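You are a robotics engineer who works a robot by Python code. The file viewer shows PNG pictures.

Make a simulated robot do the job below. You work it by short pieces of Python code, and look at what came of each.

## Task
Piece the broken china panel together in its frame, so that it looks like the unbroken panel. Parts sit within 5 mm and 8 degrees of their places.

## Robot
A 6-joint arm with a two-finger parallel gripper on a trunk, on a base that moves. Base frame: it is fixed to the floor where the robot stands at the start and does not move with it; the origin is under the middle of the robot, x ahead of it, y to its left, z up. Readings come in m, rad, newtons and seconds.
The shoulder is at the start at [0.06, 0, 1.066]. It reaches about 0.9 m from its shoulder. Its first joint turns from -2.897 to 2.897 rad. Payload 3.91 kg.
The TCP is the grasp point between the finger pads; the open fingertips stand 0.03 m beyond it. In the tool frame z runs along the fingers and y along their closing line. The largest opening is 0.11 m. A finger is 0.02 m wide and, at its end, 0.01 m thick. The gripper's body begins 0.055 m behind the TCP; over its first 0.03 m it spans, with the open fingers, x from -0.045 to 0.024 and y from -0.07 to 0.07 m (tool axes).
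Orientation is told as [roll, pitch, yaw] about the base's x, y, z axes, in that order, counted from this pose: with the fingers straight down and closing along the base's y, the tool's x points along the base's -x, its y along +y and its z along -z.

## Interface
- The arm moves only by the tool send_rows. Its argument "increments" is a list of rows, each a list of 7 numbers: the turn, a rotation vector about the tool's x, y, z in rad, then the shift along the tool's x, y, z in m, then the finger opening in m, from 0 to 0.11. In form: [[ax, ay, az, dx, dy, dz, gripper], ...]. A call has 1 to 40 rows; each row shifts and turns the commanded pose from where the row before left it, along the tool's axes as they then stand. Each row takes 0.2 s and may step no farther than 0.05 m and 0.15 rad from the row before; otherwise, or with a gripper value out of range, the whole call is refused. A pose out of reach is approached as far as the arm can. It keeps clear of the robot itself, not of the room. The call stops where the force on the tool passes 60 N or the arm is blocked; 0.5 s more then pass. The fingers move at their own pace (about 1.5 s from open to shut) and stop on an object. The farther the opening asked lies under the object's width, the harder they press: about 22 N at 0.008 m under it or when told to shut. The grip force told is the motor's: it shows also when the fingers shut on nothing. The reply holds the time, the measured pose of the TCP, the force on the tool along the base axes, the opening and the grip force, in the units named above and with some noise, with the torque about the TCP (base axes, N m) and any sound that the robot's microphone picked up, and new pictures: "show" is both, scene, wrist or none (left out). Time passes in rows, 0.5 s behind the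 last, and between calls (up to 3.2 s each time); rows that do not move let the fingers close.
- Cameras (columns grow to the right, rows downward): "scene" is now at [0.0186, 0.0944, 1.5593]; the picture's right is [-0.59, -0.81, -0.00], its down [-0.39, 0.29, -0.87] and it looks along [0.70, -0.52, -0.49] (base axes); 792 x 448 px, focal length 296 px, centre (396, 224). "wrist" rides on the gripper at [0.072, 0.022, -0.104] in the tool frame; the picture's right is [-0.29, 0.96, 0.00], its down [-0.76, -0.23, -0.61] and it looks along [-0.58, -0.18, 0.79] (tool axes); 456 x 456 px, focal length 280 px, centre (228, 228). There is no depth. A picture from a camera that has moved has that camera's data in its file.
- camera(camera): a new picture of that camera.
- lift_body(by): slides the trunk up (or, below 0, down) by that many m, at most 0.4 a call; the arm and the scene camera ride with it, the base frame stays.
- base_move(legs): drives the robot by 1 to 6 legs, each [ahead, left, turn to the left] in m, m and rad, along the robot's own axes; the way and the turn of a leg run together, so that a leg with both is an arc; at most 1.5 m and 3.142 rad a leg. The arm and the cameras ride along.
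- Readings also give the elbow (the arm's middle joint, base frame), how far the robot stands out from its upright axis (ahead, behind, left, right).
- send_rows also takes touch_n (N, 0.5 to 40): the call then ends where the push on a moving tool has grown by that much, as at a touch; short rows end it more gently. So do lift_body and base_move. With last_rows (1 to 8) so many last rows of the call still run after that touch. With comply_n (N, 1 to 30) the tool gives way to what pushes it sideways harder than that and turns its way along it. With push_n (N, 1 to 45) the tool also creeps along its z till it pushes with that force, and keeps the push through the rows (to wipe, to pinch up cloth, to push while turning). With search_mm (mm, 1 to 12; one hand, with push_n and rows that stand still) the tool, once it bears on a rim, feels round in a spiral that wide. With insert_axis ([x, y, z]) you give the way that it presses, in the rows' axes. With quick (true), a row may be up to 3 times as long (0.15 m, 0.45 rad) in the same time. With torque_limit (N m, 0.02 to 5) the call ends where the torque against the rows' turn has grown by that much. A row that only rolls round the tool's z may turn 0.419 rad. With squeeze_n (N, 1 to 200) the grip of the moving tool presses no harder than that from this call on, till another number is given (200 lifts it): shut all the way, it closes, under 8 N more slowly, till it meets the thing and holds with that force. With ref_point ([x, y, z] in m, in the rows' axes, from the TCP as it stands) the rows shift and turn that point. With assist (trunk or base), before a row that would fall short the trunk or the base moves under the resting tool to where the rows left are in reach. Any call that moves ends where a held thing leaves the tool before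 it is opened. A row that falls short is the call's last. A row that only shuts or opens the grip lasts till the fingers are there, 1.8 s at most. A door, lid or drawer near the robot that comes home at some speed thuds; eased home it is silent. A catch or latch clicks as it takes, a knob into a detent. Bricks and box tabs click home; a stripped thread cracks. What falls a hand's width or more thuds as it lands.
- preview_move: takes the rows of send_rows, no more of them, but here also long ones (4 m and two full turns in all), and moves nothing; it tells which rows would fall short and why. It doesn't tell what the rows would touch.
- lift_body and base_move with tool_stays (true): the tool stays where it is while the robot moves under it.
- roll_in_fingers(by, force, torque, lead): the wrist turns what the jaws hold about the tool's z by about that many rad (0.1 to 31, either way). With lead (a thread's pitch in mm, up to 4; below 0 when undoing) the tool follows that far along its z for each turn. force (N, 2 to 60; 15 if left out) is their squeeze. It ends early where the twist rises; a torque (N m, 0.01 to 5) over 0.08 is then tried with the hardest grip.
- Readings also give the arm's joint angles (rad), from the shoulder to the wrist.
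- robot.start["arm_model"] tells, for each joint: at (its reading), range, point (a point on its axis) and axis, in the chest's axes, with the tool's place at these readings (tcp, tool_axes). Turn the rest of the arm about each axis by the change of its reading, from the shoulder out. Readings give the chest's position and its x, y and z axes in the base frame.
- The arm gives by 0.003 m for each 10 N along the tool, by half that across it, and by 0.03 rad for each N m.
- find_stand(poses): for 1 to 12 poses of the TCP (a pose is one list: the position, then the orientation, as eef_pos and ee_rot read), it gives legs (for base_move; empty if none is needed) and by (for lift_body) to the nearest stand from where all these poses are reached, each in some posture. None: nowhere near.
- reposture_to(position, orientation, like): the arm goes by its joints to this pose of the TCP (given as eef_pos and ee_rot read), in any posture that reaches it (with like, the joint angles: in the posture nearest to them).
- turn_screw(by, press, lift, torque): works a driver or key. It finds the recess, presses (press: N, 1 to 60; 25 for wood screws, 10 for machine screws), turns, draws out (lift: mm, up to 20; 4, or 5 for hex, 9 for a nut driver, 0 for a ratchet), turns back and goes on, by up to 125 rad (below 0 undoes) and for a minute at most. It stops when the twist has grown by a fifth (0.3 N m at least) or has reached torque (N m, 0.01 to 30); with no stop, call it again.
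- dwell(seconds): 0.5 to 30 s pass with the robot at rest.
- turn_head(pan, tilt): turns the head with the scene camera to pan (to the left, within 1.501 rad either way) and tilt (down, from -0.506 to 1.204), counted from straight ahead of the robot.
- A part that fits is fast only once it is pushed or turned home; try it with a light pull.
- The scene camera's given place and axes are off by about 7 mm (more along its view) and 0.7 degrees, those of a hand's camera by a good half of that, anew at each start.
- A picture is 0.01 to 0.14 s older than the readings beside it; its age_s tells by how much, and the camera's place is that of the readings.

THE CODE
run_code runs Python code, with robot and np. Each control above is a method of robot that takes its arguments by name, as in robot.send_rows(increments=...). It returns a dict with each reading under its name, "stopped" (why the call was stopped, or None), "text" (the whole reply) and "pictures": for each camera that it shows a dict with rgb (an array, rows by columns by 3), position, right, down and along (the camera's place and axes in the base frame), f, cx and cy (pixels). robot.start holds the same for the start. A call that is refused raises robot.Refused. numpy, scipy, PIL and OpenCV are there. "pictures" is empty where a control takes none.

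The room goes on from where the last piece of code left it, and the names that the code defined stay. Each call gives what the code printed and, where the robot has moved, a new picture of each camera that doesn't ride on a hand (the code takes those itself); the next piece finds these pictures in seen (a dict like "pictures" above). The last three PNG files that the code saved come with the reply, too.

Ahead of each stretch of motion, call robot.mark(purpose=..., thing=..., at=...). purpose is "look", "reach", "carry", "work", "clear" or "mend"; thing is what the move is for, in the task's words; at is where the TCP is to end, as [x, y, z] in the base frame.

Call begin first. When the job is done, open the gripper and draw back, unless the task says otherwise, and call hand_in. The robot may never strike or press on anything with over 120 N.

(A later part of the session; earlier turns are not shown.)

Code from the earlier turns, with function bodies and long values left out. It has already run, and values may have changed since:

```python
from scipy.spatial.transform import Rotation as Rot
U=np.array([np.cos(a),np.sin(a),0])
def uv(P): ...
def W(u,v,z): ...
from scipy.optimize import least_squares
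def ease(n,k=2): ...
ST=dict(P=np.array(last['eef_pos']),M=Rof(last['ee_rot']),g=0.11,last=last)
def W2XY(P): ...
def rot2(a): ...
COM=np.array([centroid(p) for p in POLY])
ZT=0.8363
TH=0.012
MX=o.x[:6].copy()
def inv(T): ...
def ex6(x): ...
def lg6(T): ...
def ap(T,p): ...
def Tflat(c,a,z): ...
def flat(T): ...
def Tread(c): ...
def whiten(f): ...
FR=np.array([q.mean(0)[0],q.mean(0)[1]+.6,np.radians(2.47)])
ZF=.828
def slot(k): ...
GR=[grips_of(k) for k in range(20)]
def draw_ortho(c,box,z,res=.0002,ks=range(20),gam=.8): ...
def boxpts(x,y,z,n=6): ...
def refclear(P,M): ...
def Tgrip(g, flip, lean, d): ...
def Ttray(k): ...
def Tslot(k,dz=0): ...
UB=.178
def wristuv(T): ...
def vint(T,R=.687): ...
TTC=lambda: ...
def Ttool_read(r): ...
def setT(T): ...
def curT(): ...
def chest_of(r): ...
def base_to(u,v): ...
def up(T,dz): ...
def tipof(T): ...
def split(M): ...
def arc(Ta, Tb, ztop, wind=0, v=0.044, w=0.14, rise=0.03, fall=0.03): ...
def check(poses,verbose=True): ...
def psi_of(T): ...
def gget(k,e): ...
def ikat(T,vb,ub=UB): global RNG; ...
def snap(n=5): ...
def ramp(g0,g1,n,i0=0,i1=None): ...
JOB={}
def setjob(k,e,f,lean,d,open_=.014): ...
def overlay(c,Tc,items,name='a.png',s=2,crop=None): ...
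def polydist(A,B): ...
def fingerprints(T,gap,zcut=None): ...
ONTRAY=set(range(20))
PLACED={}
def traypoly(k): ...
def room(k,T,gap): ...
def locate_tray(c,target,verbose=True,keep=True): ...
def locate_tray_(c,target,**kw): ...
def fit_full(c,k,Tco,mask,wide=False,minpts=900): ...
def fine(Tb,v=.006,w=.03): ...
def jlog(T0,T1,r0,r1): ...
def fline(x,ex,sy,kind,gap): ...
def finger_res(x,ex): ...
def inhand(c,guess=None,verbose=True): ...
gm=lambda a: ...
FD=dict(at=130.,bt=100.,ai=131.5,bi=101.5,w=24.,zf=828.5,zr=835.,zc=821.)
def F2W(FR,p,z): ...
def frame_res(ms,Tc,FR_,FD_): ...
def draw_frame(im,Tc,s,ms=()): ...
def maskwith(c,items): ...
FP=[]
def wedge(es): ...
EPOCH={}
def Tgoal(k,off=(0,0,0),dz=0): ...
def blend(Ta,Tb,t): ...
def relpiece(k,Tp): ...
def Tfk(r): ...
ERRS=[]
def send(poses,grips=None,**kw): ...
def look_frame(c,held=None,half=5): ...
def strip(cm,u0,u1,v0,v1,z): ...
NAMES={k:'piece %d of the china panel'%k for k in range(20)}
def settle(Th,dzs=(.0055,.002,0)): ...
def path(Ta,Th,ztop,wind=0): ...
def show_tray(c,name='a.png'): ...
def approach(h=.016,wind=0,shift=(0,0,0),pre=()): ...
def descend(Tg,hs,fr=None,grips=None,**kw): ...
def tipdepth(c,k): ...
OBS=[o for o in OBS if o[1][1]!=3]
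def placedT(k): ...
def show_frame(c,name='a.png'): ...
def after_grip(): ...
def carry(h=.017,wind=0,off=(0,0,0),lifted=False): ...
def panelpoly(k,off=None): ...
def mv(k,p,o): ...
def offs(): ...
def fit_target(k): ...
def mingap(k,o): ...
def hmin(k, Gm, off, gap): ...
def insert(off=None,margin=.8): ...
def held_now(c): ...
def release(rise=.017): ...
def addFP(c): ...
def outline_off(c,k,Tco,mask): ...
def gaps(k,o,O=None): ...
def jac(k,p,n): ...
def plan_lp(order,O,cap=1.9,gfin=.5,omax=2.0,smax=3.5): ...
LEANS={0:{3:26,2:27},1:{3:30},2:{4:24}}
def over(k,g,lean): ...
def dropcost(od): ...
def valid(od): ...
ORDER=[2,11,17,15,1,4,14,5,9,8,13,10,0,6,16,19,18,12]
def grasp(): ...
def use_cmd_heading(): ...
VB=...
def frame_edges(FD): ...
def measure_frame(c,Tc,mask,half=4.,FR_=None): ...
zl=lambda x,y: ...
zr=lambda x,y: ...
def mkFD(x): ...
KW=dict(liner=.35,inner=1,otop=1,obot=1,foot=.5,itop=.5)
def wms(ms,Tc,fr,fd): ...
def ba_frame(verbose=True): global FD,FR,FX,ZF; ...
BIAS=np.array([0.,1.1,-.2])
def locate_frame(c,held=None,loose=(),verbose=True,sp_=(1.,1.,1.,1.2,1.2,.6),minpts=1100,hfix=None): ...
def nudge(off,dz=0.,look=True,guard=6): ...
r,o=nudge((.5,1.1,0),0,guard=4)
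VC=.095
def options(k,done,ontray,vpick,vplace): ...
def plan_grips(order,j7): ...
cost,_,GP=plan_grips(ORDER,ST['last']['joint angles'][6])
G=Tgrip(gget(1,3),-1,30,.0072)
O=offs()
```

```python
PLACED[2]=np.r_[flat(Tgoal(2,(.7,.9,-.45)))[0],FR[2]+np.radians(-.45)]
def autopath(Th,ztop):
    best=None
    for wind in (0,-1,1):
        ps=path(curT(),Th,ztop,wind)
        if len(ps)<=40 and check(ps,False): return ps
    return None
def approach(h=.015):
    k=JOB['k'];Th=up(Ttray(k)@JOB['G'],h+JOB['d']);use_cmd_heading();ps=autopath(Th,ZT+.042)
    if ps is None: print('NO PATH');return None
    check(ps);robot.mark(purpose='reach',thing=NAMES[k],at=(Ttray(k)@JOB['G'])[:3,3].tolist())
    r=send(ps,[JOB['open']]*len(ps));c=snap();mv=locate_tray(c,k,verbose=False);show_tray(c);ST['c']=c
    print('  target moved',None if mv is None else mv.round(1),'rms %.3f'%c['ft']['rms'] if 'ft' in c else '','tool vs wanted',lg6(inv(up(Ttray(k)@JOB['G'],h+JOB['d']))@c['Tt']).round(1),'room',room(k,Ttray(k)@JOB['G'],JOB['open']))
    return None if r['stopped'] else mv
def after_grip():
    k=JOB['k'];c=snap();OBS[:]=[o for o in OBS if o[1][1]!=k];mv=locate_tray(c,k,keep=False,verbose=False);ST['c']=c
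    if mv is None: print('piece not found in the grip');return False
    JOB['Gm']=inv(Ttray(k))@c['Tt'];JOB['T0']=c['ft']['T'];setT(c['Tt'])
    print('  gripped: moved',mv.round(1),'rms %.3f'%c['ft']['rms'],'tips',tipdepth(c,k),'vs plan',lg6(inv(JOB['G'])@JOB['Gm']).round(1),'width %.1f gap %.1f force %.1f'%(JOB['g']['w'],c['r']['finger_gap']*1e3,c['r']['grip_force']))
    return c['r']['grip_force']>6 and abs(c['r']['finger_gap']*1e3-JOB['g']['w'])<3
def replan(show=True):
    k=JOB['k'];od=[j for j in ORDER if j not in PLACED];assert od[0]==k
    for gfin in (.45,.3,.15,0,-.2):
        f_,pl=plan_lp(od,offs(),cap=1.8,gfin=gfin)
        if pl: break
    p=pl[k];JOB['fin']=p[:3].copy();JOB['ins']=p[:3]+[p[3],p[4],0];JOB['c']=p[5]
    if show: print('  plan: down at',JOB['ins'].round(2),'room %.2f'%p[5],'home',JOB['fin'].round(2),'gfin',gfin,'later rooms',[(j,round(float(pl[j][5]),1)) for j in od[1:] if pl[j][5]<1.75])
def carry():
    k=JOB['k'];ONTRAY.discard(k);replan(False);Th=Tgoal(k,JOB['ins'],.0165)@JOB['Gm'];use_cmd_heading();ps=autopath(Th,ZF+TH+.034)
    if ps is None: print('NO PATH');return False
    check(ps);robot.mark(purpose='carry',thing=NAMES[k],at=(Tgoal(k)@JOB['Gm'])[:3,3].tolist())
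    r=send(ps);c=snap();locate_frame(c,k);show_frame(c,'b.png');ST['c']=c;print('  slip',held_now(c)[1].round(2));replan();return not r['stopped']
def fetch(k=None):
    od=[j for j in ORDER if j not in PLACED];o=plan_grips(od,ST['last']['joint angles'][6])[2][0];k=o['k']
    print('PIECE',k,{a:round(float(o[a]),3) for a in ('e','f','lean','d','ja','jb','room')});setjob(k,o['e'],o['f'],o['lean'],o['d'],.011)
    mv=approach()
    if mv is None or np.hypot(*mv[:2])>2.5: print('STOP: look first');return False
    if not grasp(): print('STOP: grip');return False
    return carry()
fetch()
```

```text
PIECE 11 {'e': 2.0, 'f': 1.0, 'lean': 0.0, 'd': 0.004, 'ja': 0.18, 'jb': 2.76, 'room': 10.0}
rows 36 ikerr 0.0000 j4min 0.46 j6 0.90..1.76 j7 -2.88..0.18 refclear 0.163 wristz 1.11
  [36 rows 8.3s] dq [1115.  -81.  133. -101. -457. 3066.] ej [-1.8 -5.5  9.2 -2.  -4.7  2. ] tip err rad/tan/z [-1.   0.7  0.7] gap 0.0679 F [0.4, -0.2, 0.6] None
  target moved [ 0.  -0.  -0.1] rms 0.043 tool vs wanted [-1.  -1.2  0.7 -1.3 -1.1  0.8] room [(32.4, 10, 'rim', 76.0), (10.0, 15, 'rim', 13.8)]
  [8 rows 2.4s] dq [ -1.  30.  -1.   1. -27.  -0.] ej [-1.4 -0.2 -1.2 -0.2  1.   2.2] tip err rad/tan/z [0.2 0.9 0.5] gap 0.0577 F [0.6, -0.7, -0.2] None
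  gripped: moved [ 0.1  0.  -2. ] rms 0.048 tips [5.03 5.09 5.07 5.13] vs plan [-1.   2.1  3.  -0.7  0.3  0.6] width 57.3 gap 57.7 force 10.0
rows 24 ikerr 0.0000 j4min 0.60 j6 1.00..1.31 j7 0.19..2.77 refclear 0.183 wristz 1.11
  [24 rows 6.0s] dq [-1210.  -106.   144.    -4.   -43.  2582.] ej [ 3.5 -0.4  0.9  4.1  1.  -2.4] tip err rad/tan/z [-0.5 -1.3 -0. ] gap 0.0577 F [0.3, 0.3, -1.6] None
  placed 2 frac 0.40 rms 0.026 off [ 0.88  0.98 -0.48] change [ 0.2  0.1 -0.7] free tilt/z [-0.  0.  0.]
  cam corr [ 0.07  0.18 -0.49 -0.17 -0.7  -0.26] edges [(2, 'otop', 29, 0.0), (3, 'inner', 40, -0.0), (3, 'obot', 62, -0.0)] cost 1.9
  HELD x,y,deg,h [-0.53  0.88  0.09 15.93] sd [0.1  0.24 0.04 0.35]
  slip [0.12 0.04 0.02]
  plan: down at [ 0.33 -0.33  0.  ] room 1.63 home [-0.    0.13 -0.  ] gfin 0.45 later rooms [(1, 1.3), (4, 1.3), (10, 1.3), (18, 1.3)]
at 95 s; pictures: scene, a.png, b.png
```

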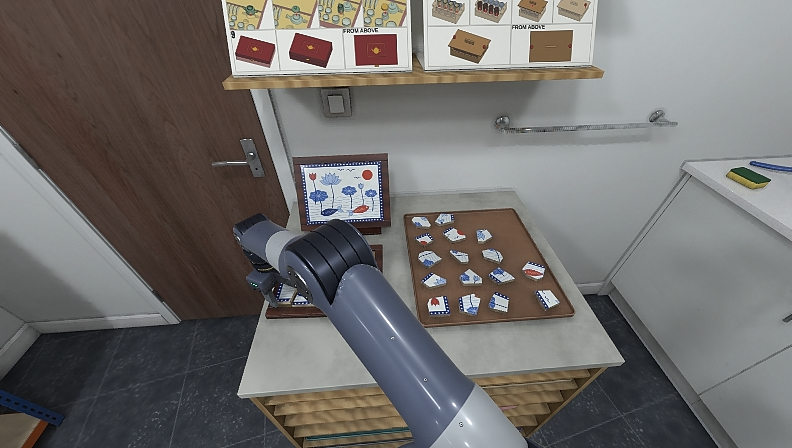

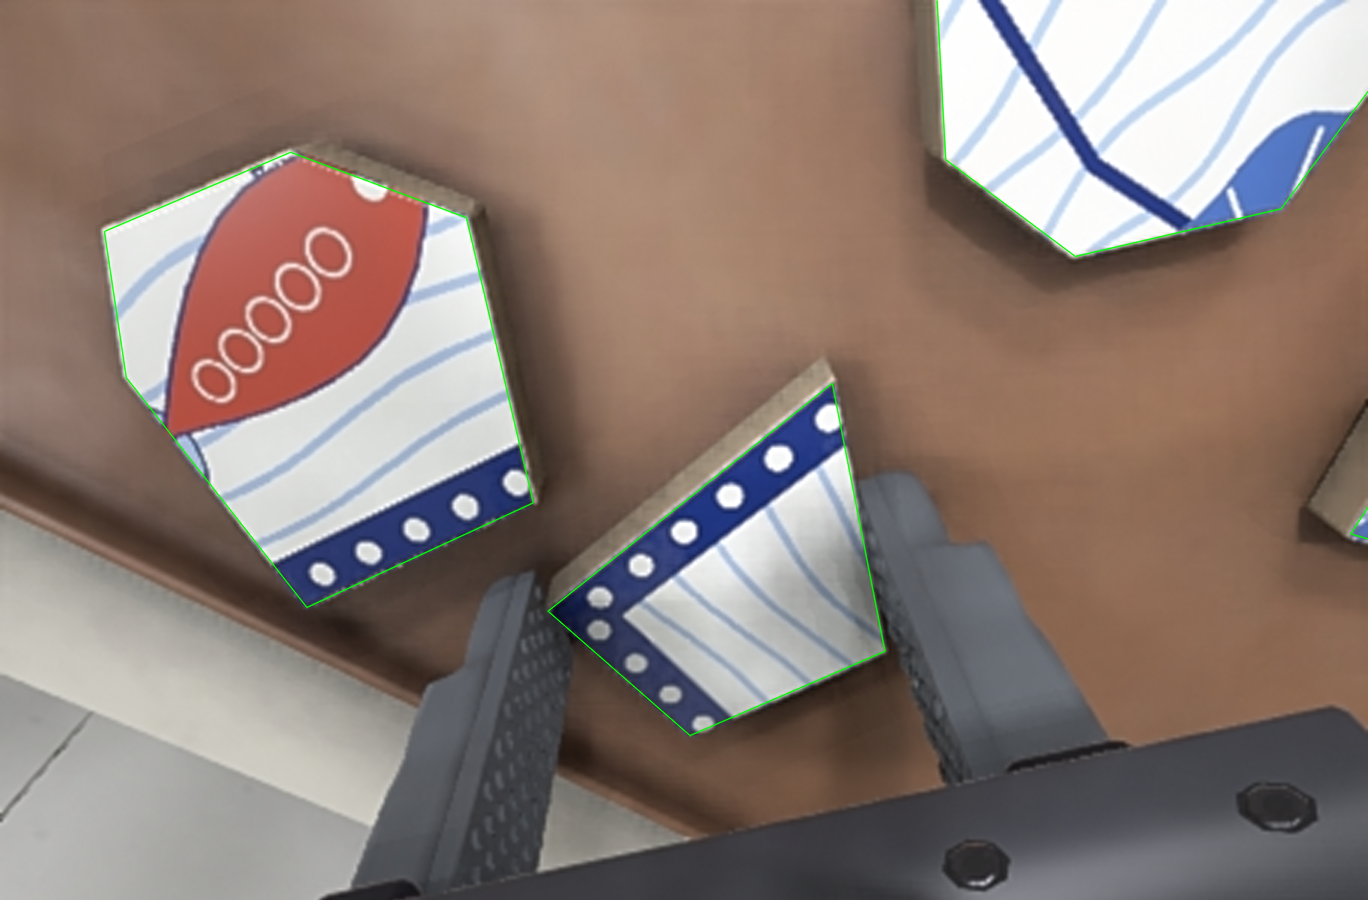

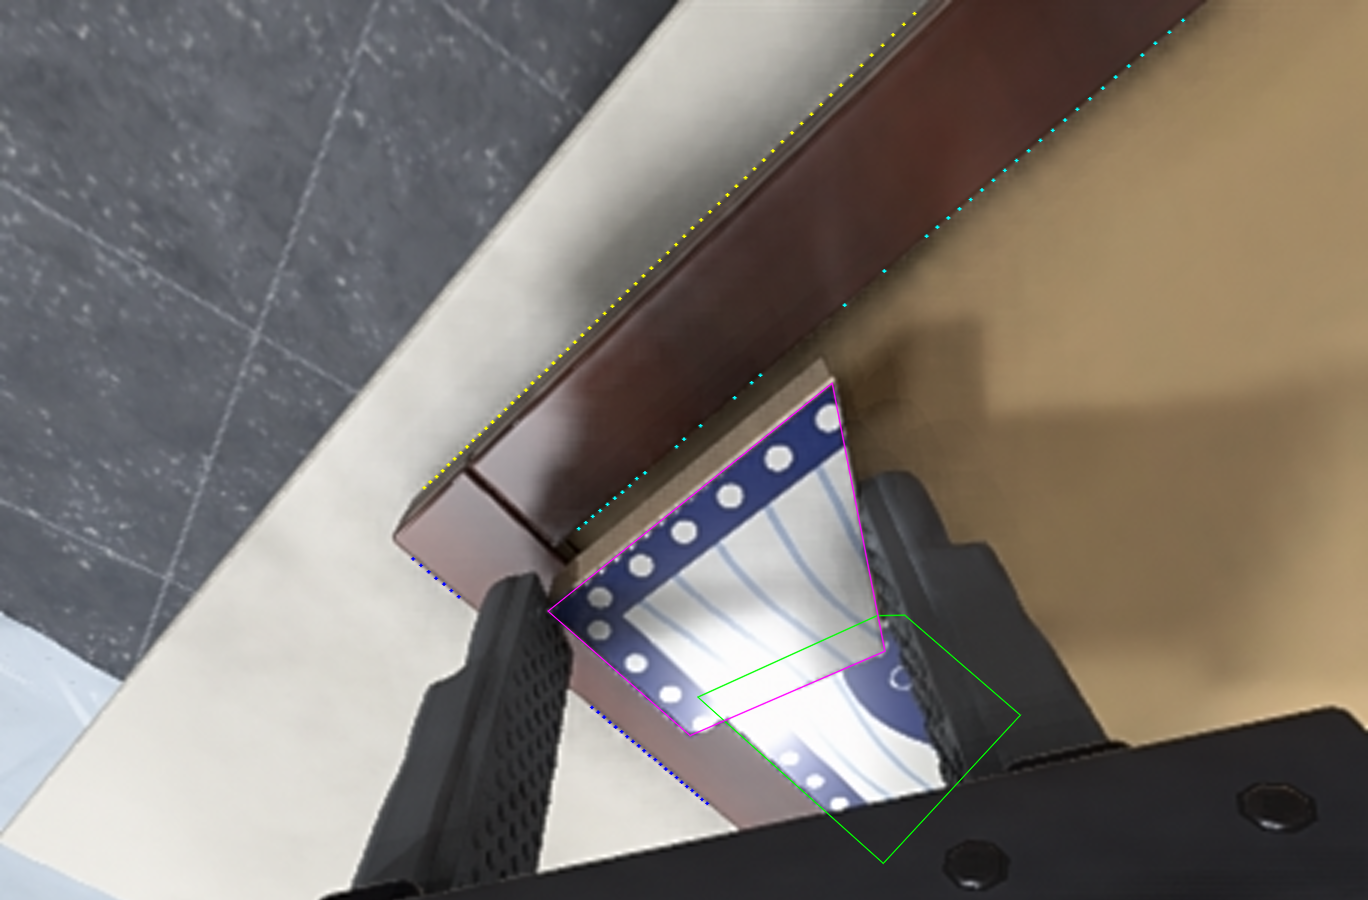

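```python
def relaxed(c,rho=.6):
    # pose to plan from: the seen pose less the part of the arm's present tracking error that tends to go away
    et=ERRS[-1][2].copy();m=np.mean([e[2] for e in ERRS[-14:]],0);q1=c['r']['joint angles'][0];ch,hd=chest_of(c['r'])
    d=Rot.from_euler('z',hd-q1).apply(et-m)*1e-3*rho;T=c['Tt'].copy();T[:3,3]-=d;return T
def insert(ins=None,fin=None,margin=.8,slide=True):
    k=JOB['k'];c=ST['c'];ins=JOB['ins'] if ins is None else np.array(ins,float);fin=JOB['fin'] if fin is None else np.array(fin,float)
    Gm=JOB['Gm'];gp=c['r']['finger_gap']+.007;hm=max(hmin(k,Gm,ins,gp),hmin(k,Gm,fin,gp));hend=max(hm,0)+margin;JOB['hend']=hend
    setT(relaxed(c));T0=curT();Tg=Tgoal(k,ins)@Gm;Tf=Tgoal(k,fin)@Gm;h0=(T0[2,3]-Tg[2,3])*1e3
    hs=[min(h0,max(h0-.8,13.5)),min(h0,max(h0-1.8,13.5)),min(h0,13.3)];h=hs[-1];ps=[]
    for st in (1.3,1.3,1.7,2.2,2.5,2.5,2.5,2.5):
        if h-hend<=1.6: break
        h=max(h-st,hend+.9);hs.append(h)
    hs+=[hend+.2,hend]
    for i,h in enumerate(hs):
        P,M=blend(T0,Tg,[.45,.9,1][min(i,2)]);P[2]=Tg[2,3]+h*1e-3;ps.append((P,M))
    L=np.hypot(*(fin-ins)[:2])
    if slide and L>.5:
        ps=ps[:-1];n=int(np.clip(np.ceil(L/1.1)+1,2,4))
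        for t in ease(n,1): ps.append(blend(up(Tg,hend*1e-3),up(Tf,hend*1e-3),t))
    ps.append(ps[-1]);print('  hmin %.1f'%hm,np.round(hs,1),'gaps going down',mingap(k,ins),'home',mingap(k,fin))
    robot.mark(purpose='carry',thing=NAMES[k],at=up(Tf,hend*1e-3)[:3,3].tolist())
    r=send(ps,touch_n=3.5);c=snap();locate_frame(c,k);show_frame(c);ST['c']=c
    o=relpiece(k,c['Tt']@inv(Gm));sl=held_now(c)[1];print('  NOW',o.round(2),'wanted',fin.round(2),round(hend,1),'gaps',mingap(k,o[:3]),'slip',sl.round(1));return r,o
r,o=insert()
```

```text
hmin 0.0 [15.6 14.6 13.3 12.  10.7  9.   6.8  4.3  1.8  1.   0.8] gaps going down {-1: 1.6, 2: 1.6} home {-1: 1.2, 2: 1.9}
  [13 rows 2.8s] dq [ -2.  23.   3.  -7. -30.   0.] ej [ 1.9 -2.3  7.   1.5 -5.4  0.5] tip err rad/tan/z [-0.9 -0.9 -0.7] gap 0.0577 F [0.2, -0.6, -0.1] None
  placed 2 frac 0.35 rms 0.032 off [ 1.02  1.08 -0.44] change [0.2 0.2 1. ] free tilt/z [ 0.1 -0.1 -0.2]
  cam corr [ 0.05 -0.11  0.02 -0.44 -0.7   0.23] edges [(2, 'otop', 19, 0.0), (3, 'inner', 26, -0.1), (3, 'obot', 61, 0.0)] cost 1.5
  HELD x,y,deg,h [ 1.03 -0.03  0.05 -0.27] sd [0.09 0.25 0.04 0.32]
  NOW [ 1.03 -0.03  0.05 -0.27] wanted [-0.    0.13 -0.  ] 0.8 gaps {-1: 1.3, 2: 1.0} slip [0.3 0.  0. ]
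at 98 s; pictures: scene, a.png
```

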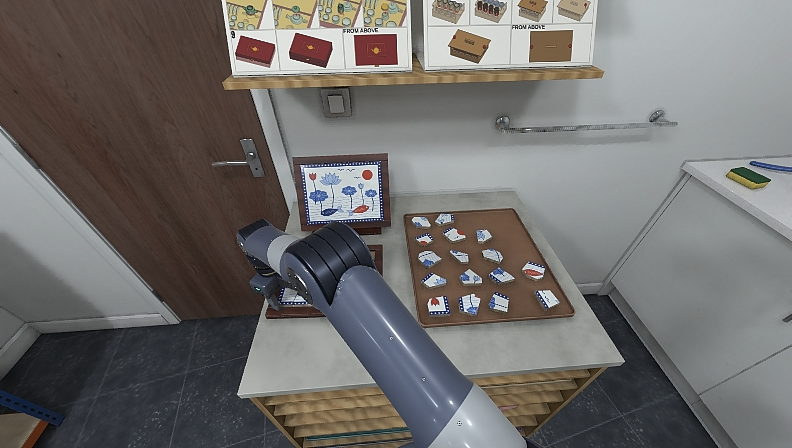

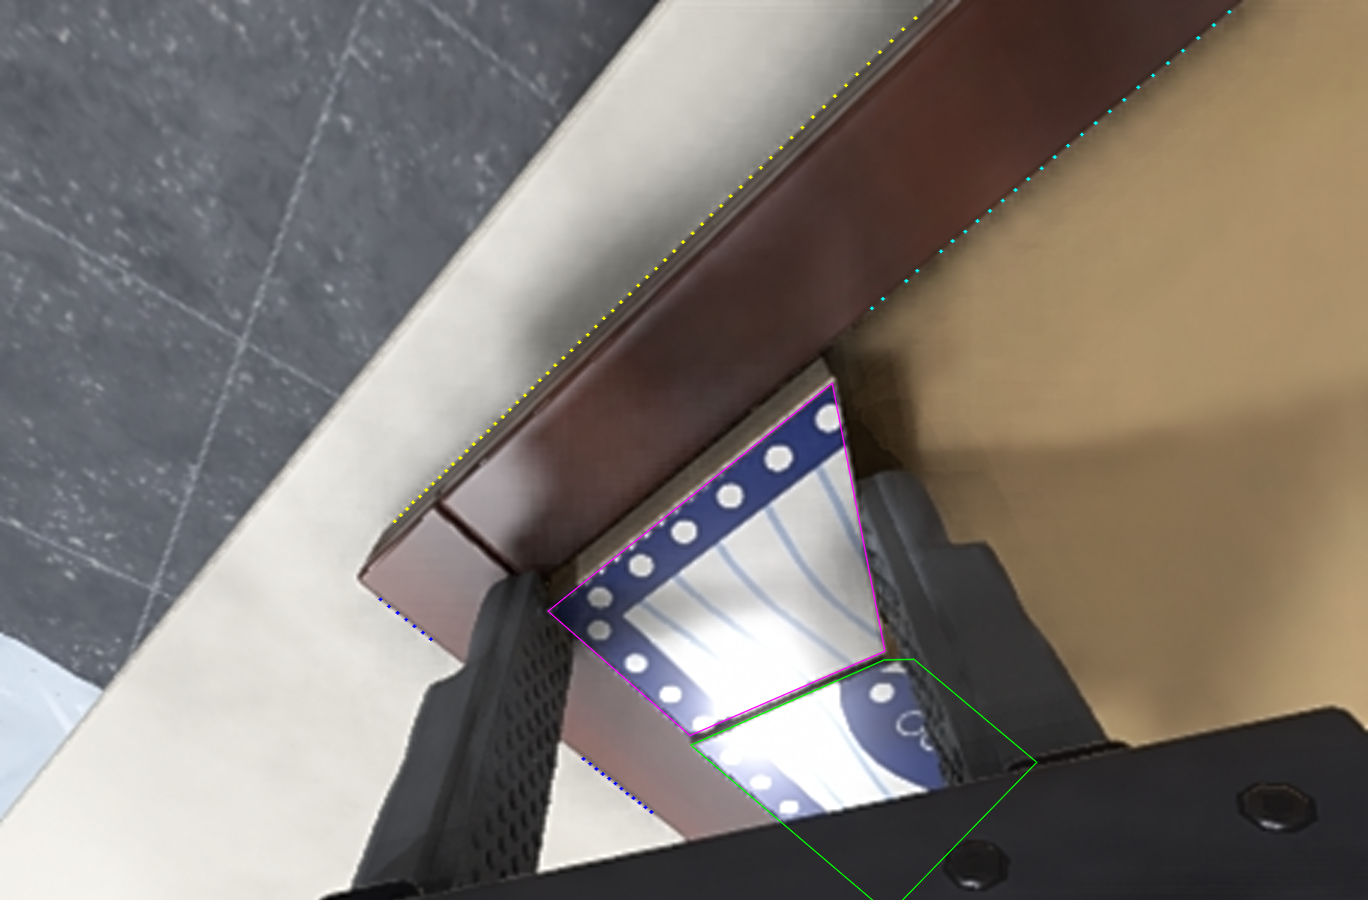

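```python
def later(o):
    k=JOB['k'];O=offs();O[k]=np.array(o[:3]);od=[j for j in ORDER if j not in PLACED and j!=k]
    if not od: return 0,[]
    for pen,gfin in enumerate((.45,.3,.15,0,-.2)):
        f_,pl=plan_lp(od,O,cap=1.8,gfin=gfin)
        if pl: return round(f_+pen*.15,2),[(j,round(float(pl[j][5]),1)) for j in od if pl[j][5]<1.75]
    return 9,[]
def finish(r,o,tol=.22):
    a,b=later(o),later(JOB['fin']);print('  later now',a,'| planned',b)
    if not r['stopped'] and o[3]<JOB['hend']+1.6 and a[0]-b[0]<tol and np.abs(o[:2]).max()<2.6 and abs(o[2])<1.5: release();addFP(ST['c']);return True
    print('  NOT RELEASED');return False
finish(r,o)
```

```text
later now (-8.63, [(1, 1.3), (4, 1.3), (10, 1.3), (16, 1.7), (18, 1.3), (12, 1.6)]) | planned (-8.69, [(1, 1.3), (4, 1.3), (10, 1.3), (16, 1.7), (18, 1.3), (12, 1.7)])
  [4 rows 1.5s] dq [ -2. -23. -10.  -1.  34.  -1.] ej [ 1.9 -1.9  3.3  1.4 -3.   2.7] tip err rad/tan/z [-0.1 -0.9  0.2] gap 0.0646 F [-0.1, 0.2, 0.3] None
  placed 2 frac 0.64 rms 0.033 off [1.54 0.31 0.24] change [ 0.6 -0.7 11.8] free tilt/z [ 6.7  6.3 -2.1]
  placed 11 frac 1.00 rms 0.041 off [ 0.03 -1.37  0.67] change [-0.9 -1.4 10.8] free tilt/z [-23.  -36.7  -2.9]
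  cam corr [ 3.23 -2.85  4.84  1.88  1.1   3.93] edges [(2, 'otop', 31, -0.1), (3, 'inner', 25, -1.3), (3, 'obot', 52, 1.3)] cost 157.1
PLACED 11 [ 0.03 -1.37  0.67] gaps {-1: 1.0, 2: 2.6}
at 99 s; pictures: scene, a.png
```

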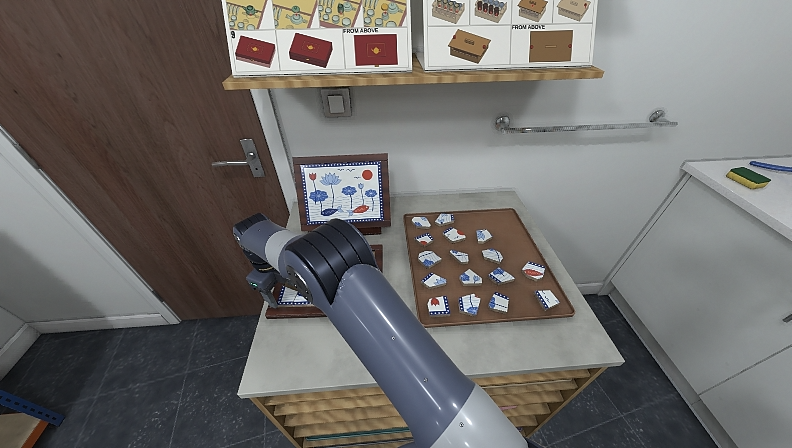

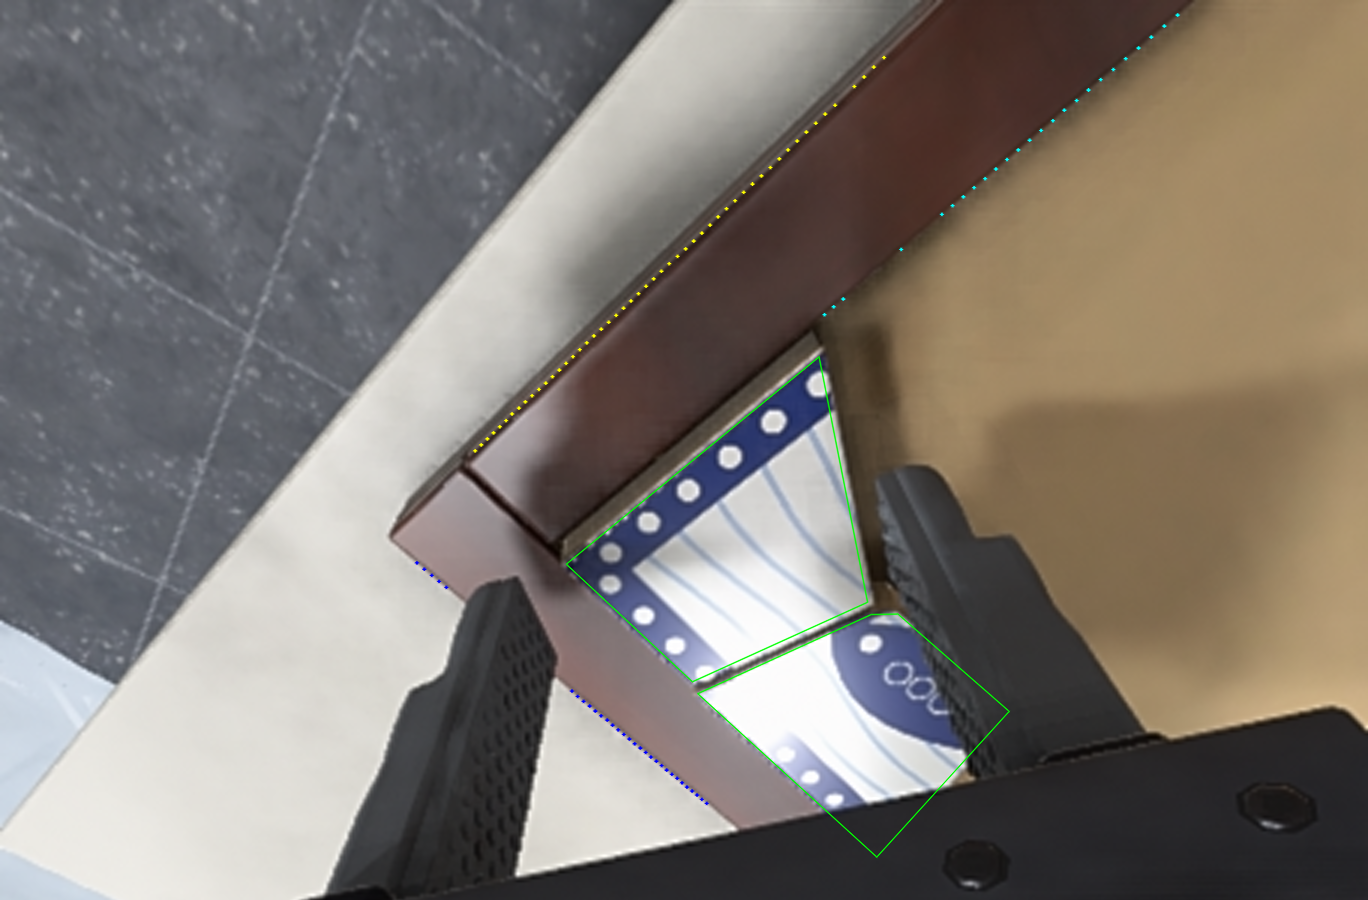

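```python
def setoff(k,o): s=flat(Tgoal(k,o));PLACED[k]=np.r_[s[0],s[1]]
setoff(2,(1.02,1.08,-.44));setoff(11,(1.03,-.03,.05));FP.pop();KW['obot']=.6
def locate_frame(c,held=None,loose=(),verbose=True,sp_=(1.,1.,1.,1.2,1.2,.6),minpts=1100,hfix=None):
    T0=Tread(c)@ex6(MX);T0[:3,3]+=W(*BIAS)*1e-3;items=[];c['before']={k:v.copy() for k,v in PLACED.items()}
    if held is not None:
        c['held']=(held,inv(TTC())@inv(JOB['Gm']));items=[c['held']]
    m0=maskwith(c,items);Tc=T0;d=np.zeros(6);Rw=T0[:3,:3];SP=np.array(sp_)
    def solve(ms,obs,d):
        Ls=[whiten(f) for f in obs]
        def res(x):
            Tc=T0@ex6(x[:6]);e=[np.r_[x[:3],Rw@x[3:6]]/SP,wms(ms,Tc,FR,FD)]
            if hfix is not None: e.append([(relpiece(held,Tc@c['held'][1])[3]-hfix)/.25])
            for j,(f,L) in enumerate(zip(obs,Ls)):
                k=f['k'];s=x[6+3*j:9+3*j];z=s/([3,3,50] if k in loose else [.3,.3,6]);n2=z@z+1e-9
                e.append(z*np.sqrt(6*np.log1p(n2/6)/n2));e.append(L@lg6(inv(f['T'])@inv(Tc)@Tflat(PLACED[k][:2]+s[:2],PLACED[k][2]+s[2]*1e-3,ZF+TH)))
            return np.concatenate(e)
        return least_squares(res,np.r_[d,np.zeros(3*len(obs))])
    for it,half in enumerate((4.5,2.2)):
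        obs=[]
        for k in PLACED:
            Tco=inv(Tc)@placedT(k)
            if Tco[2,3]<.05: continue
            f=fit_full(c,k,Tco,m0,minpts=800 if k in loose else minpts)
            if f is not None and f['rms']<.085 and (np.abs(lg6(inv(Tco)@f['T'])[3:5]).max()<(4.5 if k in loose or f['frac']>.6 else 2.5)): obs.append(f)
            elif f is not None and it: print('  poor fit',k,round(f['frac'],2),round(f['rms'],3),lg6(inv(Tco)@f['T']).round(1))
        m1=maskwith(c,items+[(k,inv(Tc)@placedT(k)) for k in PLACED]);ms=measure_frame(c,Tc,m1,half=half)
        es=frame_res(ms,Tc,FR,FD);ms=[dict(m,px=m['px'][np.abs(e-np.median(e))<(1.2,.8)[it]]) for m,e in zip(ms,es)];ms=[m for m in ms if len(m['px'])>=6]
        o=solve(ms,obs,d)
        while o.cost>9 and ms:
            alt=[solve(ms[:i]+ms[i+1:],obs,d) for i in range(len(ms))];i=int(np.argmin([a.cost for a in alt]))
            if o.cost-alt[i].cost<6: break
            if it and verbose: print('  dropped edge',ms[i]['side'],ms[i]['kind'])
            o=alt[i];ms=ms[:i]+ms[i+1:]
        d=o.x[:6];Tc=T0@ex6(d)
    c['Tc']=Tc;c['Tt']=Tc@inv(TTC());c['ms']=ms;c['obs']=obs;c['cost']=o.cost;txt=[]
    for j,f in enumerate(obs):
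        k=f['k'];s=o.x[6+3*j:9+3*j];big=k in loose or np.hypot(*s[:2])>.6
        PLACED[k]=PLACED[k]+s*[1,1,1e-3]*(1 if big else .7);fr=lg6(inv(placedT(k))@Tc@f['T'])
        if verbose and (big or abs(fr[5])>1.5): print('  placed',k,'frac %.2f rms %.3f'%(f['frac'],f['rms']),'off',relpiece(k,placedT(k))[:3].round(2),'change',s.round(1),'free tilt/z',fr[[0,1,5]].round(1))
        else: txt.append('%d(%.1f:%.1f,%.1f)'%(k,f['frac'],s[0],s[1]))
    if verbose: print('  seen',' '.join(txt),'| cam corr',np.r_[d[:3],uv(Rw@d[3:])].round(1),'edges',[(m['side'],m['kind'],len(m['px']),round(float(e.mean()),1)) for m,e in zip(ms,frame_res(ms,Tc,FR,FD))],'cost %.1f'%o.cost)
    if held is not None:
        Cv=np.linalg.inv(o.jac.T@o.jac)[:6,:6];H=c['held'][1];b=relpiece(held,Tc@H);J=np.array([relpiece(held,T0@ex6(d+e*.1)@H)-b for e in np.eye(6)]).T/.1
        print('  HELD x,y,deg,h',b.round(2),'sd',np.sqrt(np.diag(J@Cv@J.T)).round(2))
    return Tc
c=ST['c'];locate_frame(c,None,loose=(11,));show_frame(c);setT(c['Tt']);addFP(c);print(offs())
ba_frame(0)
for k in PLACED: print(k,[ (key[2],(rot2(FR[2]).T@(EPOCH[key]-slot(k))[:2]).round(2)) for key in EPOCH if key[1]==k and any(key==kk for p in FP for kk,f in p['obs'])])
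```

```text
placed 11 frac 1.00 rms 0.041 off [ 0.86 -0.2   0.02] change [-0.2 -0.2 -0.5] free tilt/z [-25.7 -34.1   1. ]
  seen 2(0.6:0.1,-0.0) | cam corr [-0.1  0.1 -0.3 -0.5 -0.5 -0.2] edges [(2, 'otop', 31, -0.0), (3, 'inner', 27, 0.0), (3, 'obot', 62, -0.1)] cost 2.4
{7: array([-0.2736, -0.4371,  0.0756]), 3: array([-0.134 ,  0.2693, -0.0515]), 2: array([ 1.1181,  1.0489, -0.4007]), 11: array([ 0.8624, -0.2024,  0.0233])}
FR [-265.23 -777.2 ] 2.502 dims [129.83 130.9   23.56 832.45 837.6  820.62  99.05] sd [0.29 0.26 0.56 0.39 0.17 0.13 0.34 0.37 0.69 0.95] cost 48.4
7 [(0, array([-0.35, -0.48]))]
3 [(6, array([-0.23,  0.43]))]
2 [(8, array([0.91, 1.17])), (9, array([1.34, 0.89]))]
11 [(9, array([ 0.95, -0.34]))]
at 99 s; pictures: a.png
```

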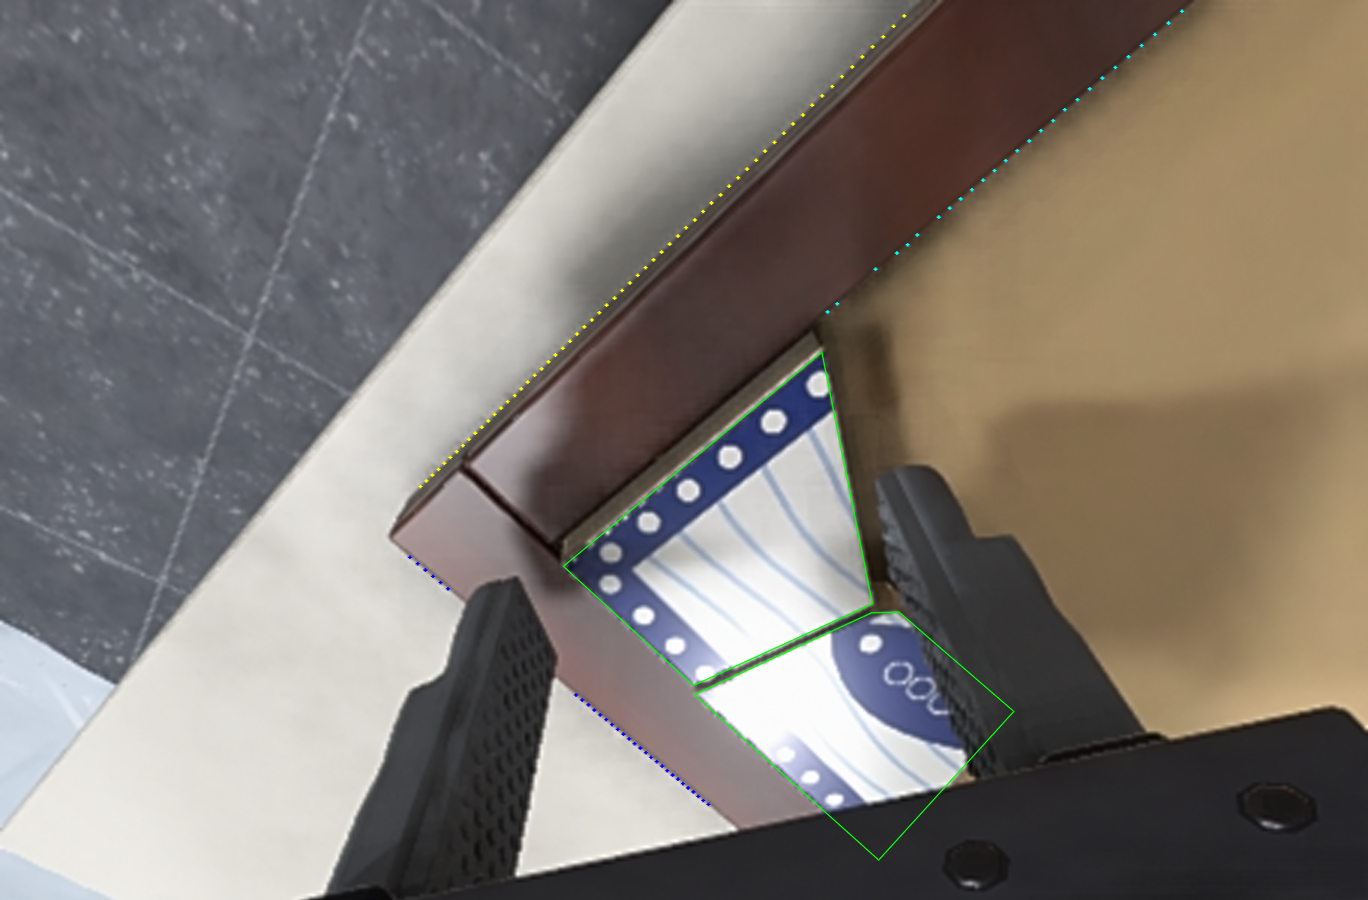

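```python
relaxed.__defaults__=(.3,)
fetch()
```

```text
PIECE 17 {'e': 2.0, 'f': 1.0, 'lean': -0.0, 'd': 0.004, 'ja': 2.27, 'jb': -0.37, 'room': 8.1}
rows 17 ikerr 0.0000 j4min 0.75 j6 0.73..1.24 j7 2.26..2.76 refclear 0.220 wristz 0.00
  [17 rows 4.2s] dq [ 925. -443.  938.    8. -488. -506.] ej [-2.3 -2.4  1.1 -4.6  1.3  5.2] tip err rad/tan/z [-0.4  0.2  0.8] gap 0.0795 F [0.2, -0.4, -0.2] None
  target moved [0.1 0.3 2.5] rms 0.044 tool vs wanted [ 1.5 -2.  -1.5 -0.7  0.3 -0.1] room [(25.2, 13, 'rim', 64.8), (11.8, 16, 'rim', 8.0)]
  [8 rows 2.6s] dq [  1.  48.   2.   6. -52.  -3.] ej [-2.8 -0.7  2.4 -3.8 -2.2  5.3] tip err rad/tan/z [-0.6  0.6 -0.1] gap 0.0691 F [-0.7, -0.7, 1.9] None
  gripped: moved [ 0.   0.2 -0.2] rms 0.072 tips [4.78 4.93 4.82 4.97] vs plan [-2.2  1.8 -0.1  0.8  0.5  0.4] width 68.7 gap 69.1 force 10.3
rows 30 ikerr 0.0000 j4min 1.18 j6 0.71..1.04 j7 -0.36..2.26 refclear 0.175 wristz 0.00
  [30 rows 6.4s] dq [ -578.   188.  -505.     0.   322. -2633.] ej [ 2.   1.4 -1.1  4.6 -1.  -1.1] tip err rad/tan/z [ 0.4 -0.2 -0.5] gap 0.0691 F [0.2, -0.4, -1.7] None
  poor fit 3 0.36 0.024 [   0.    -0.  -186.6    3.9   -3.6    0. ]
  placed 7 frac 1.00 rms 0.034 off [-1.06  0.02  0.31] change [-0.8  0.5  4.1] free tilt/z [-4.8 -0.4  0.2]
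  seen  | cam corr [ 0.   0.1  0.1 -0.8 -0.2  0.3] edges [(1, 'otop', 103, -0.0), (2, 'otop', 32, 0.0)] cost 4.6
  HELD x,y,deg,h [-4.59  0.72  0.22 15.68] sd [0.08 0.09 0.04 0.34]
  slip [ 2.57 -0.02 -0.03]
  plan: down at [-3.99  0.01  0.  ] room 1.80 home [-0.49 -0.4  -0.  ] gfin 0.45 later rooms [(1, 1.3), (4, 1.3), (9, 1.6), (10, 1.2), (16, 1.4), (19, 1.2), (18, 1.2), (12, 1.2)]
at 113 s; pictures: scene, a.png, b.png
```

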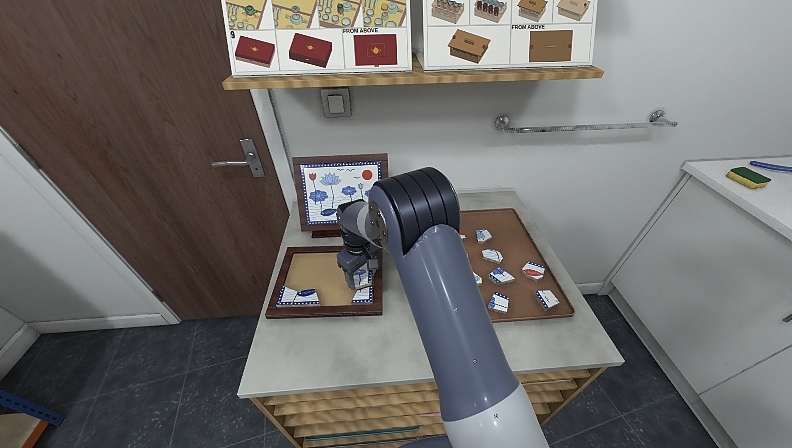

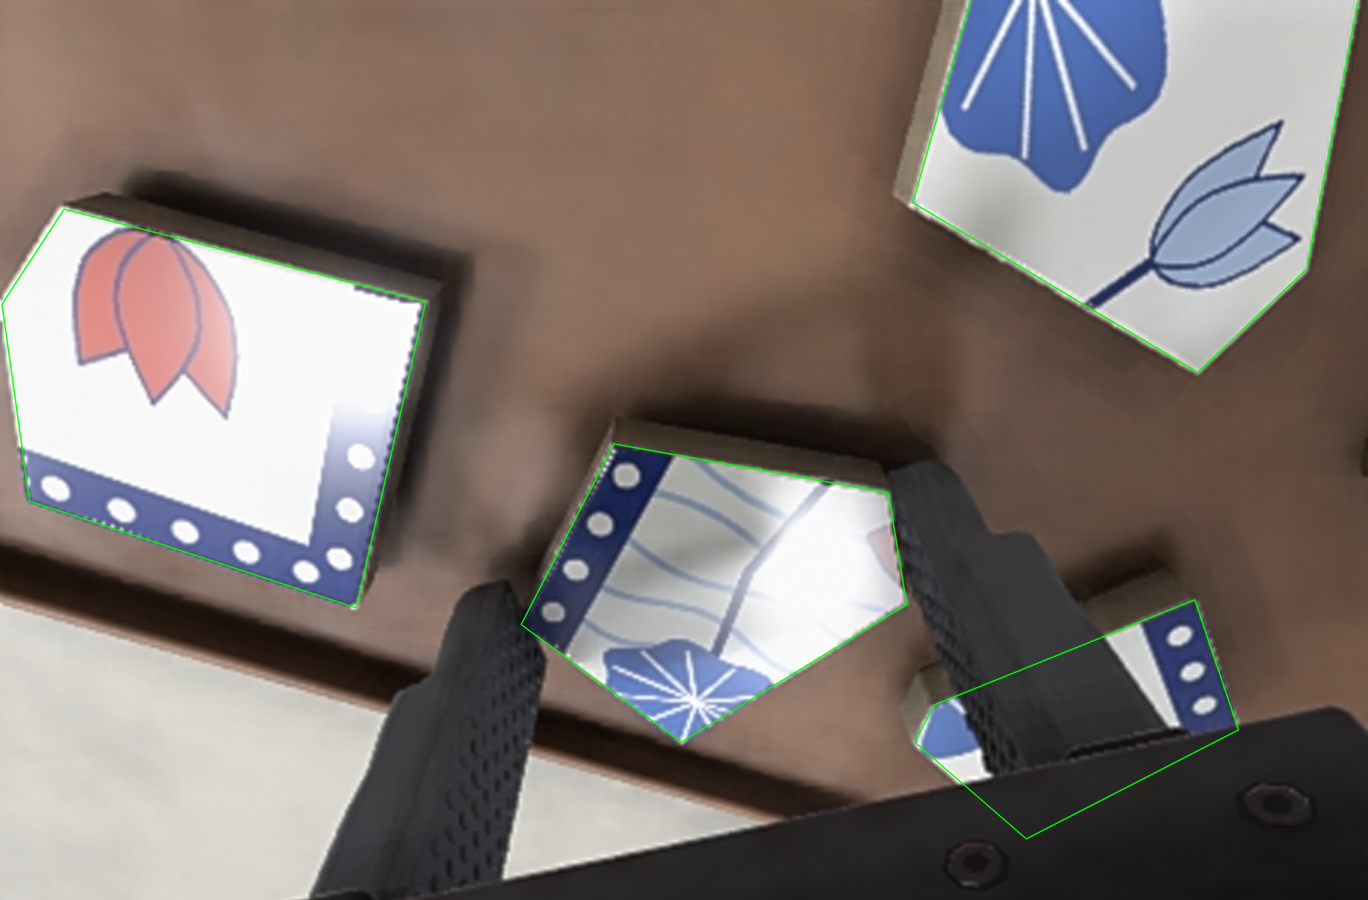

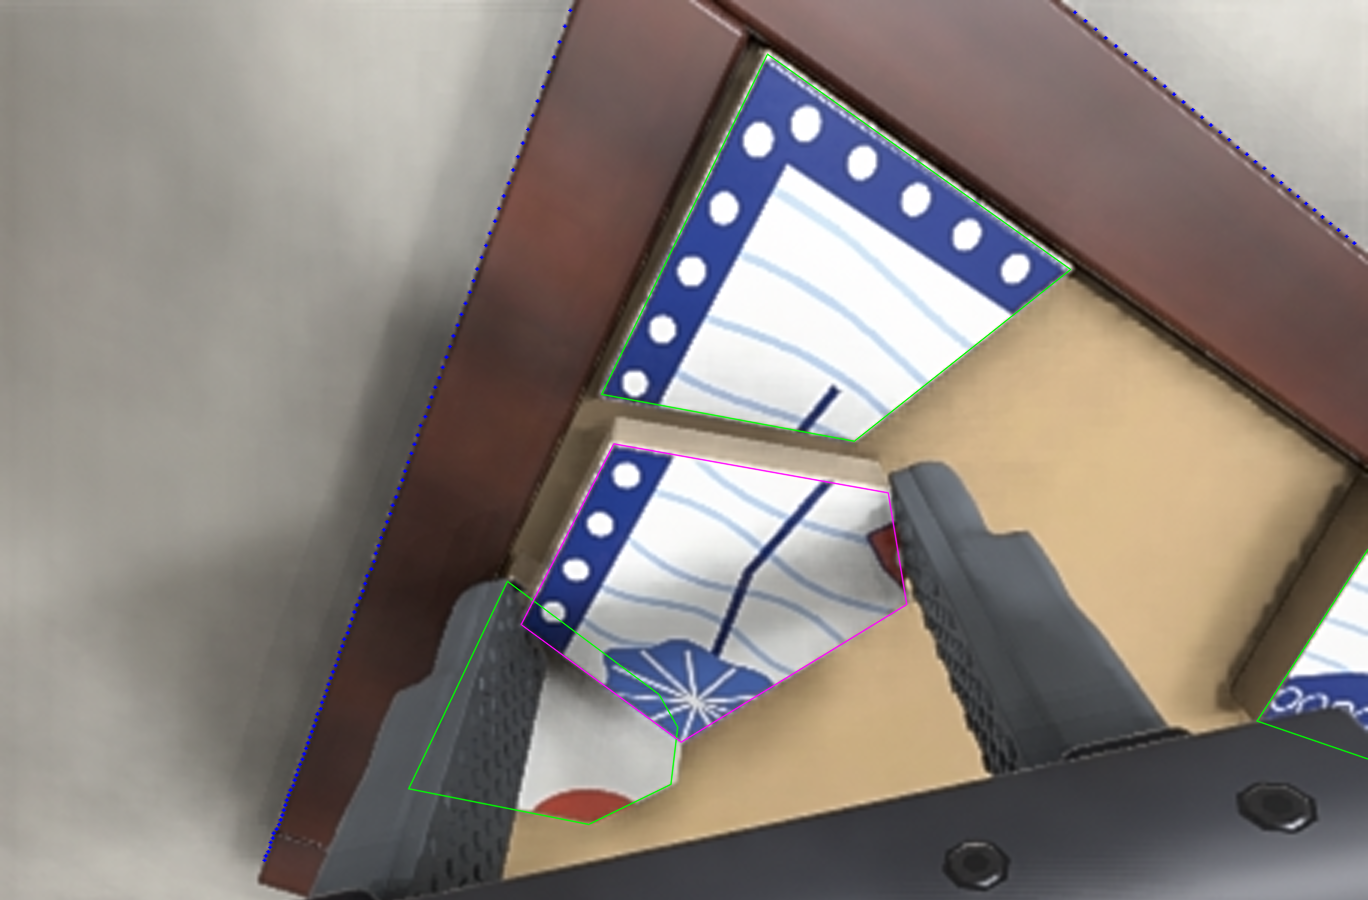

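```python
def mkFD(x): return dict(at=129.8,bt=99.,ai=x[0],bi=x[0]-30,ao=x[1],zo=x[2],ab=x[3],zf=x[4],zr=x[5],zc=820.5,dy=x[6])
def frame_edges(FD):
    E=[];E2=[]
    for side,(n,t) in enumerate([((0,-1),(1,0)),((1,0),(0,1)),((0,1),(-1,0)),((-1,0),(0,-1))]):
        n=np.array(n,float);t=np.array(t,float);hx=lambda a,b:(b,a) if side%2==0 else (a,b);y=FD['dy']
        for kind,(a,b),z in (('liner',(FD['at'],FD['bt']),FD['zf']),('inner',(FD['ai'],FD['bi']+y),FD['zr']),('otop',(FD['ao'],FD['ao']-30+y),FD['zo']),('obot',(FD['ab'],FD['ab']-30+y),FD['zc'])):
            d,l=hx(a,b);E.append((side,kind,n,t,d,l,z))
        d,l=hx(FD['ai'],FD['bi']+y);E2+=[(side,'foot',n,t,d,l,FD['zf']-.2),(side,'itop',n,t,d+.6,l,FD['zr'])]
    return E+E2
FX=np.array([130.9,154.46,837.6,154.46,832.4,837.6,0.]);FX0=np.array([131,154.5,837.8,154.7,832.2,837.8,0.]);FXS=np.array([.5,1,1.2,1,1,.8,.25]);FD=mkFD(FX);KW['liner']=0;KW['itop']=KW['foot']=.2
VER={k:0 for k in range(20)}
for p in FP:
    ob=[]
    for key,f in p['obs']:
        if key[0]=='p': key=('p',key[1],0);EPOCH[key]=PLACED[key[1]].copy()
        ob.append((key,f))
    p['obs']=ob
def addFP(c):
    ob=[]
    for f in c['obs']:
        key=('p',f['k'],VER[f['k']]);EPOCH[key]=PLACED[f['k']].copy();ob.append((key,f))
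    FP.append(dict(c=c,ms=c['ms'],obs=ob))
def syncBA(v=0):
    ba_frame(v)
    for k in PLACED:
        key=('p',k,VER[k])
        if any(key==kk for p in FP for kk,f in p['obs']): PLACED[k]=EPOCH[key].copy()
    print({k:o.round(2).tolist() for k,o in offs().items()})
c=ST['c'];addFP(c);syncBA(1)
locate_frame(c,17);replan();show_frame(c)
```

```text
FR [-265.14 -777.47] 2.496 dims [130.98 154.66 837.05 154.8  832.72 837.01   0.02] sd [0.28 0.24 0.53 0.19 0.21 0.31 0.25 0.28 0.35 0.14] cost 41.8
0 [-0.4 -0.2 -0.2 -0.4  1.2  0.1] [(0, 'liner', -0.14), (0, 'otop', 0.0), (1, 'liner', 0.16), (1, 'otop', 0.07), (3, 'liner', 0.22), (3, 'otop', -0.01), (2, 'otop', -0.08), (2, 'inner', 0.21), (0, 'inner', 0.0)]
1 [ 0.6 -0.3  0.9 -1.   1.3 -0.1] [(1, 'liner', 0.29), (1, 'otop', -0.01), (2, 'inner', -0.1), (2, 'obot', 0.12)]
2 [ 0.2 -0.   0.3 -0.1  1.3 -0.3] [(1, 'liner', 0.41), (1, 'otop', -0.01), (2, 'inner', 0.01), (2, 'obot', 0.01)]
3 [ 0.   0.2 -0.3 -0.2  1.1 -0.5] [(1, 'liner', 0.3), (1, 'otop', -0.01), (2, 'inner', 0.01), (2, 'obot', -0.05)]
4 [ 0.1  0.  -0.  -0.5  1.5 -0.2] [(1, 'liner', 0.36), (1, 'otop', 0.04), (2, 'inner', -0.04), (2, 'obot', -0.07)]
5 [-0.1 -0.2 -0.  -0.3  0.9  0.1] [(0, 'liner', 1.3), (0, 'otop', -0.01), (1, 'liner', 0.35), (1, 'otop', 0.04)]
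6 [-0.1  0.  -0.  -0.1  1.6  0.2] [(0, 'liner', 1.19), (0, 'otop', -0.0), (1, 'liner', 0.45), (1, 'otop', -0.0)]
7 [ 0.2 -0.1 -0.2  0.4  1.4 -0.4] [(2, 'otop', -0.03), (3, 'otop', 0.0), (2, 'foot', 0.96), (2, 'itop', -0.9)]
8 [ 0.6  0.1 -0.3  1.6  0.1 -0.8] [(2, 'otop', -0.06), (3, 'otop', 0.0)]
9 [-0.   0.1 -0.4  0.2  0.7  0.1] [(2, 'otop', 0.02), (3, 'inner', 0.0), (3, 'obot', -0.04)]
10 [-0.   0.4 -0.  -0.5  0.6  0.4] [(1, 'otop', -0.06), (2, 'otop', 0.05)]
{7: [-0.86, 0.03, 0.38], 3: [-0.47, 1.51, -0.04], 2: [0.97, 0.55, -0.48], 11: [0.6, -0.64, 0.03]}
  poor fit 3 0.36 0.024 [   0.     0.  -178.7    4.2   -4.6    0. ]
  seen 7(1.0:-0.1,0.1) | cam corr [-0.  -0.1  0.2 -0.6 -0.4  0.5] edges [(1, 'otop', 103, 0.0), (2, 'otop', 33, 0.0)] cost 1.9
  HELD x,y,deg,h [-4.48  0.8   0.23 15.61] sd [0.08 0.09 0.04 0.33]
  plan: down at [-5.    0.76 -0.04] room 1.47 home [-1.5   0.69 -0.04] gfin 0.45 later rooms [(1, 1.3), (10, 0.8), (16, 0.8), (19, 0.9), (18, 0.8), (12, 0.8)]
at 113 s; pictures: a.png
```

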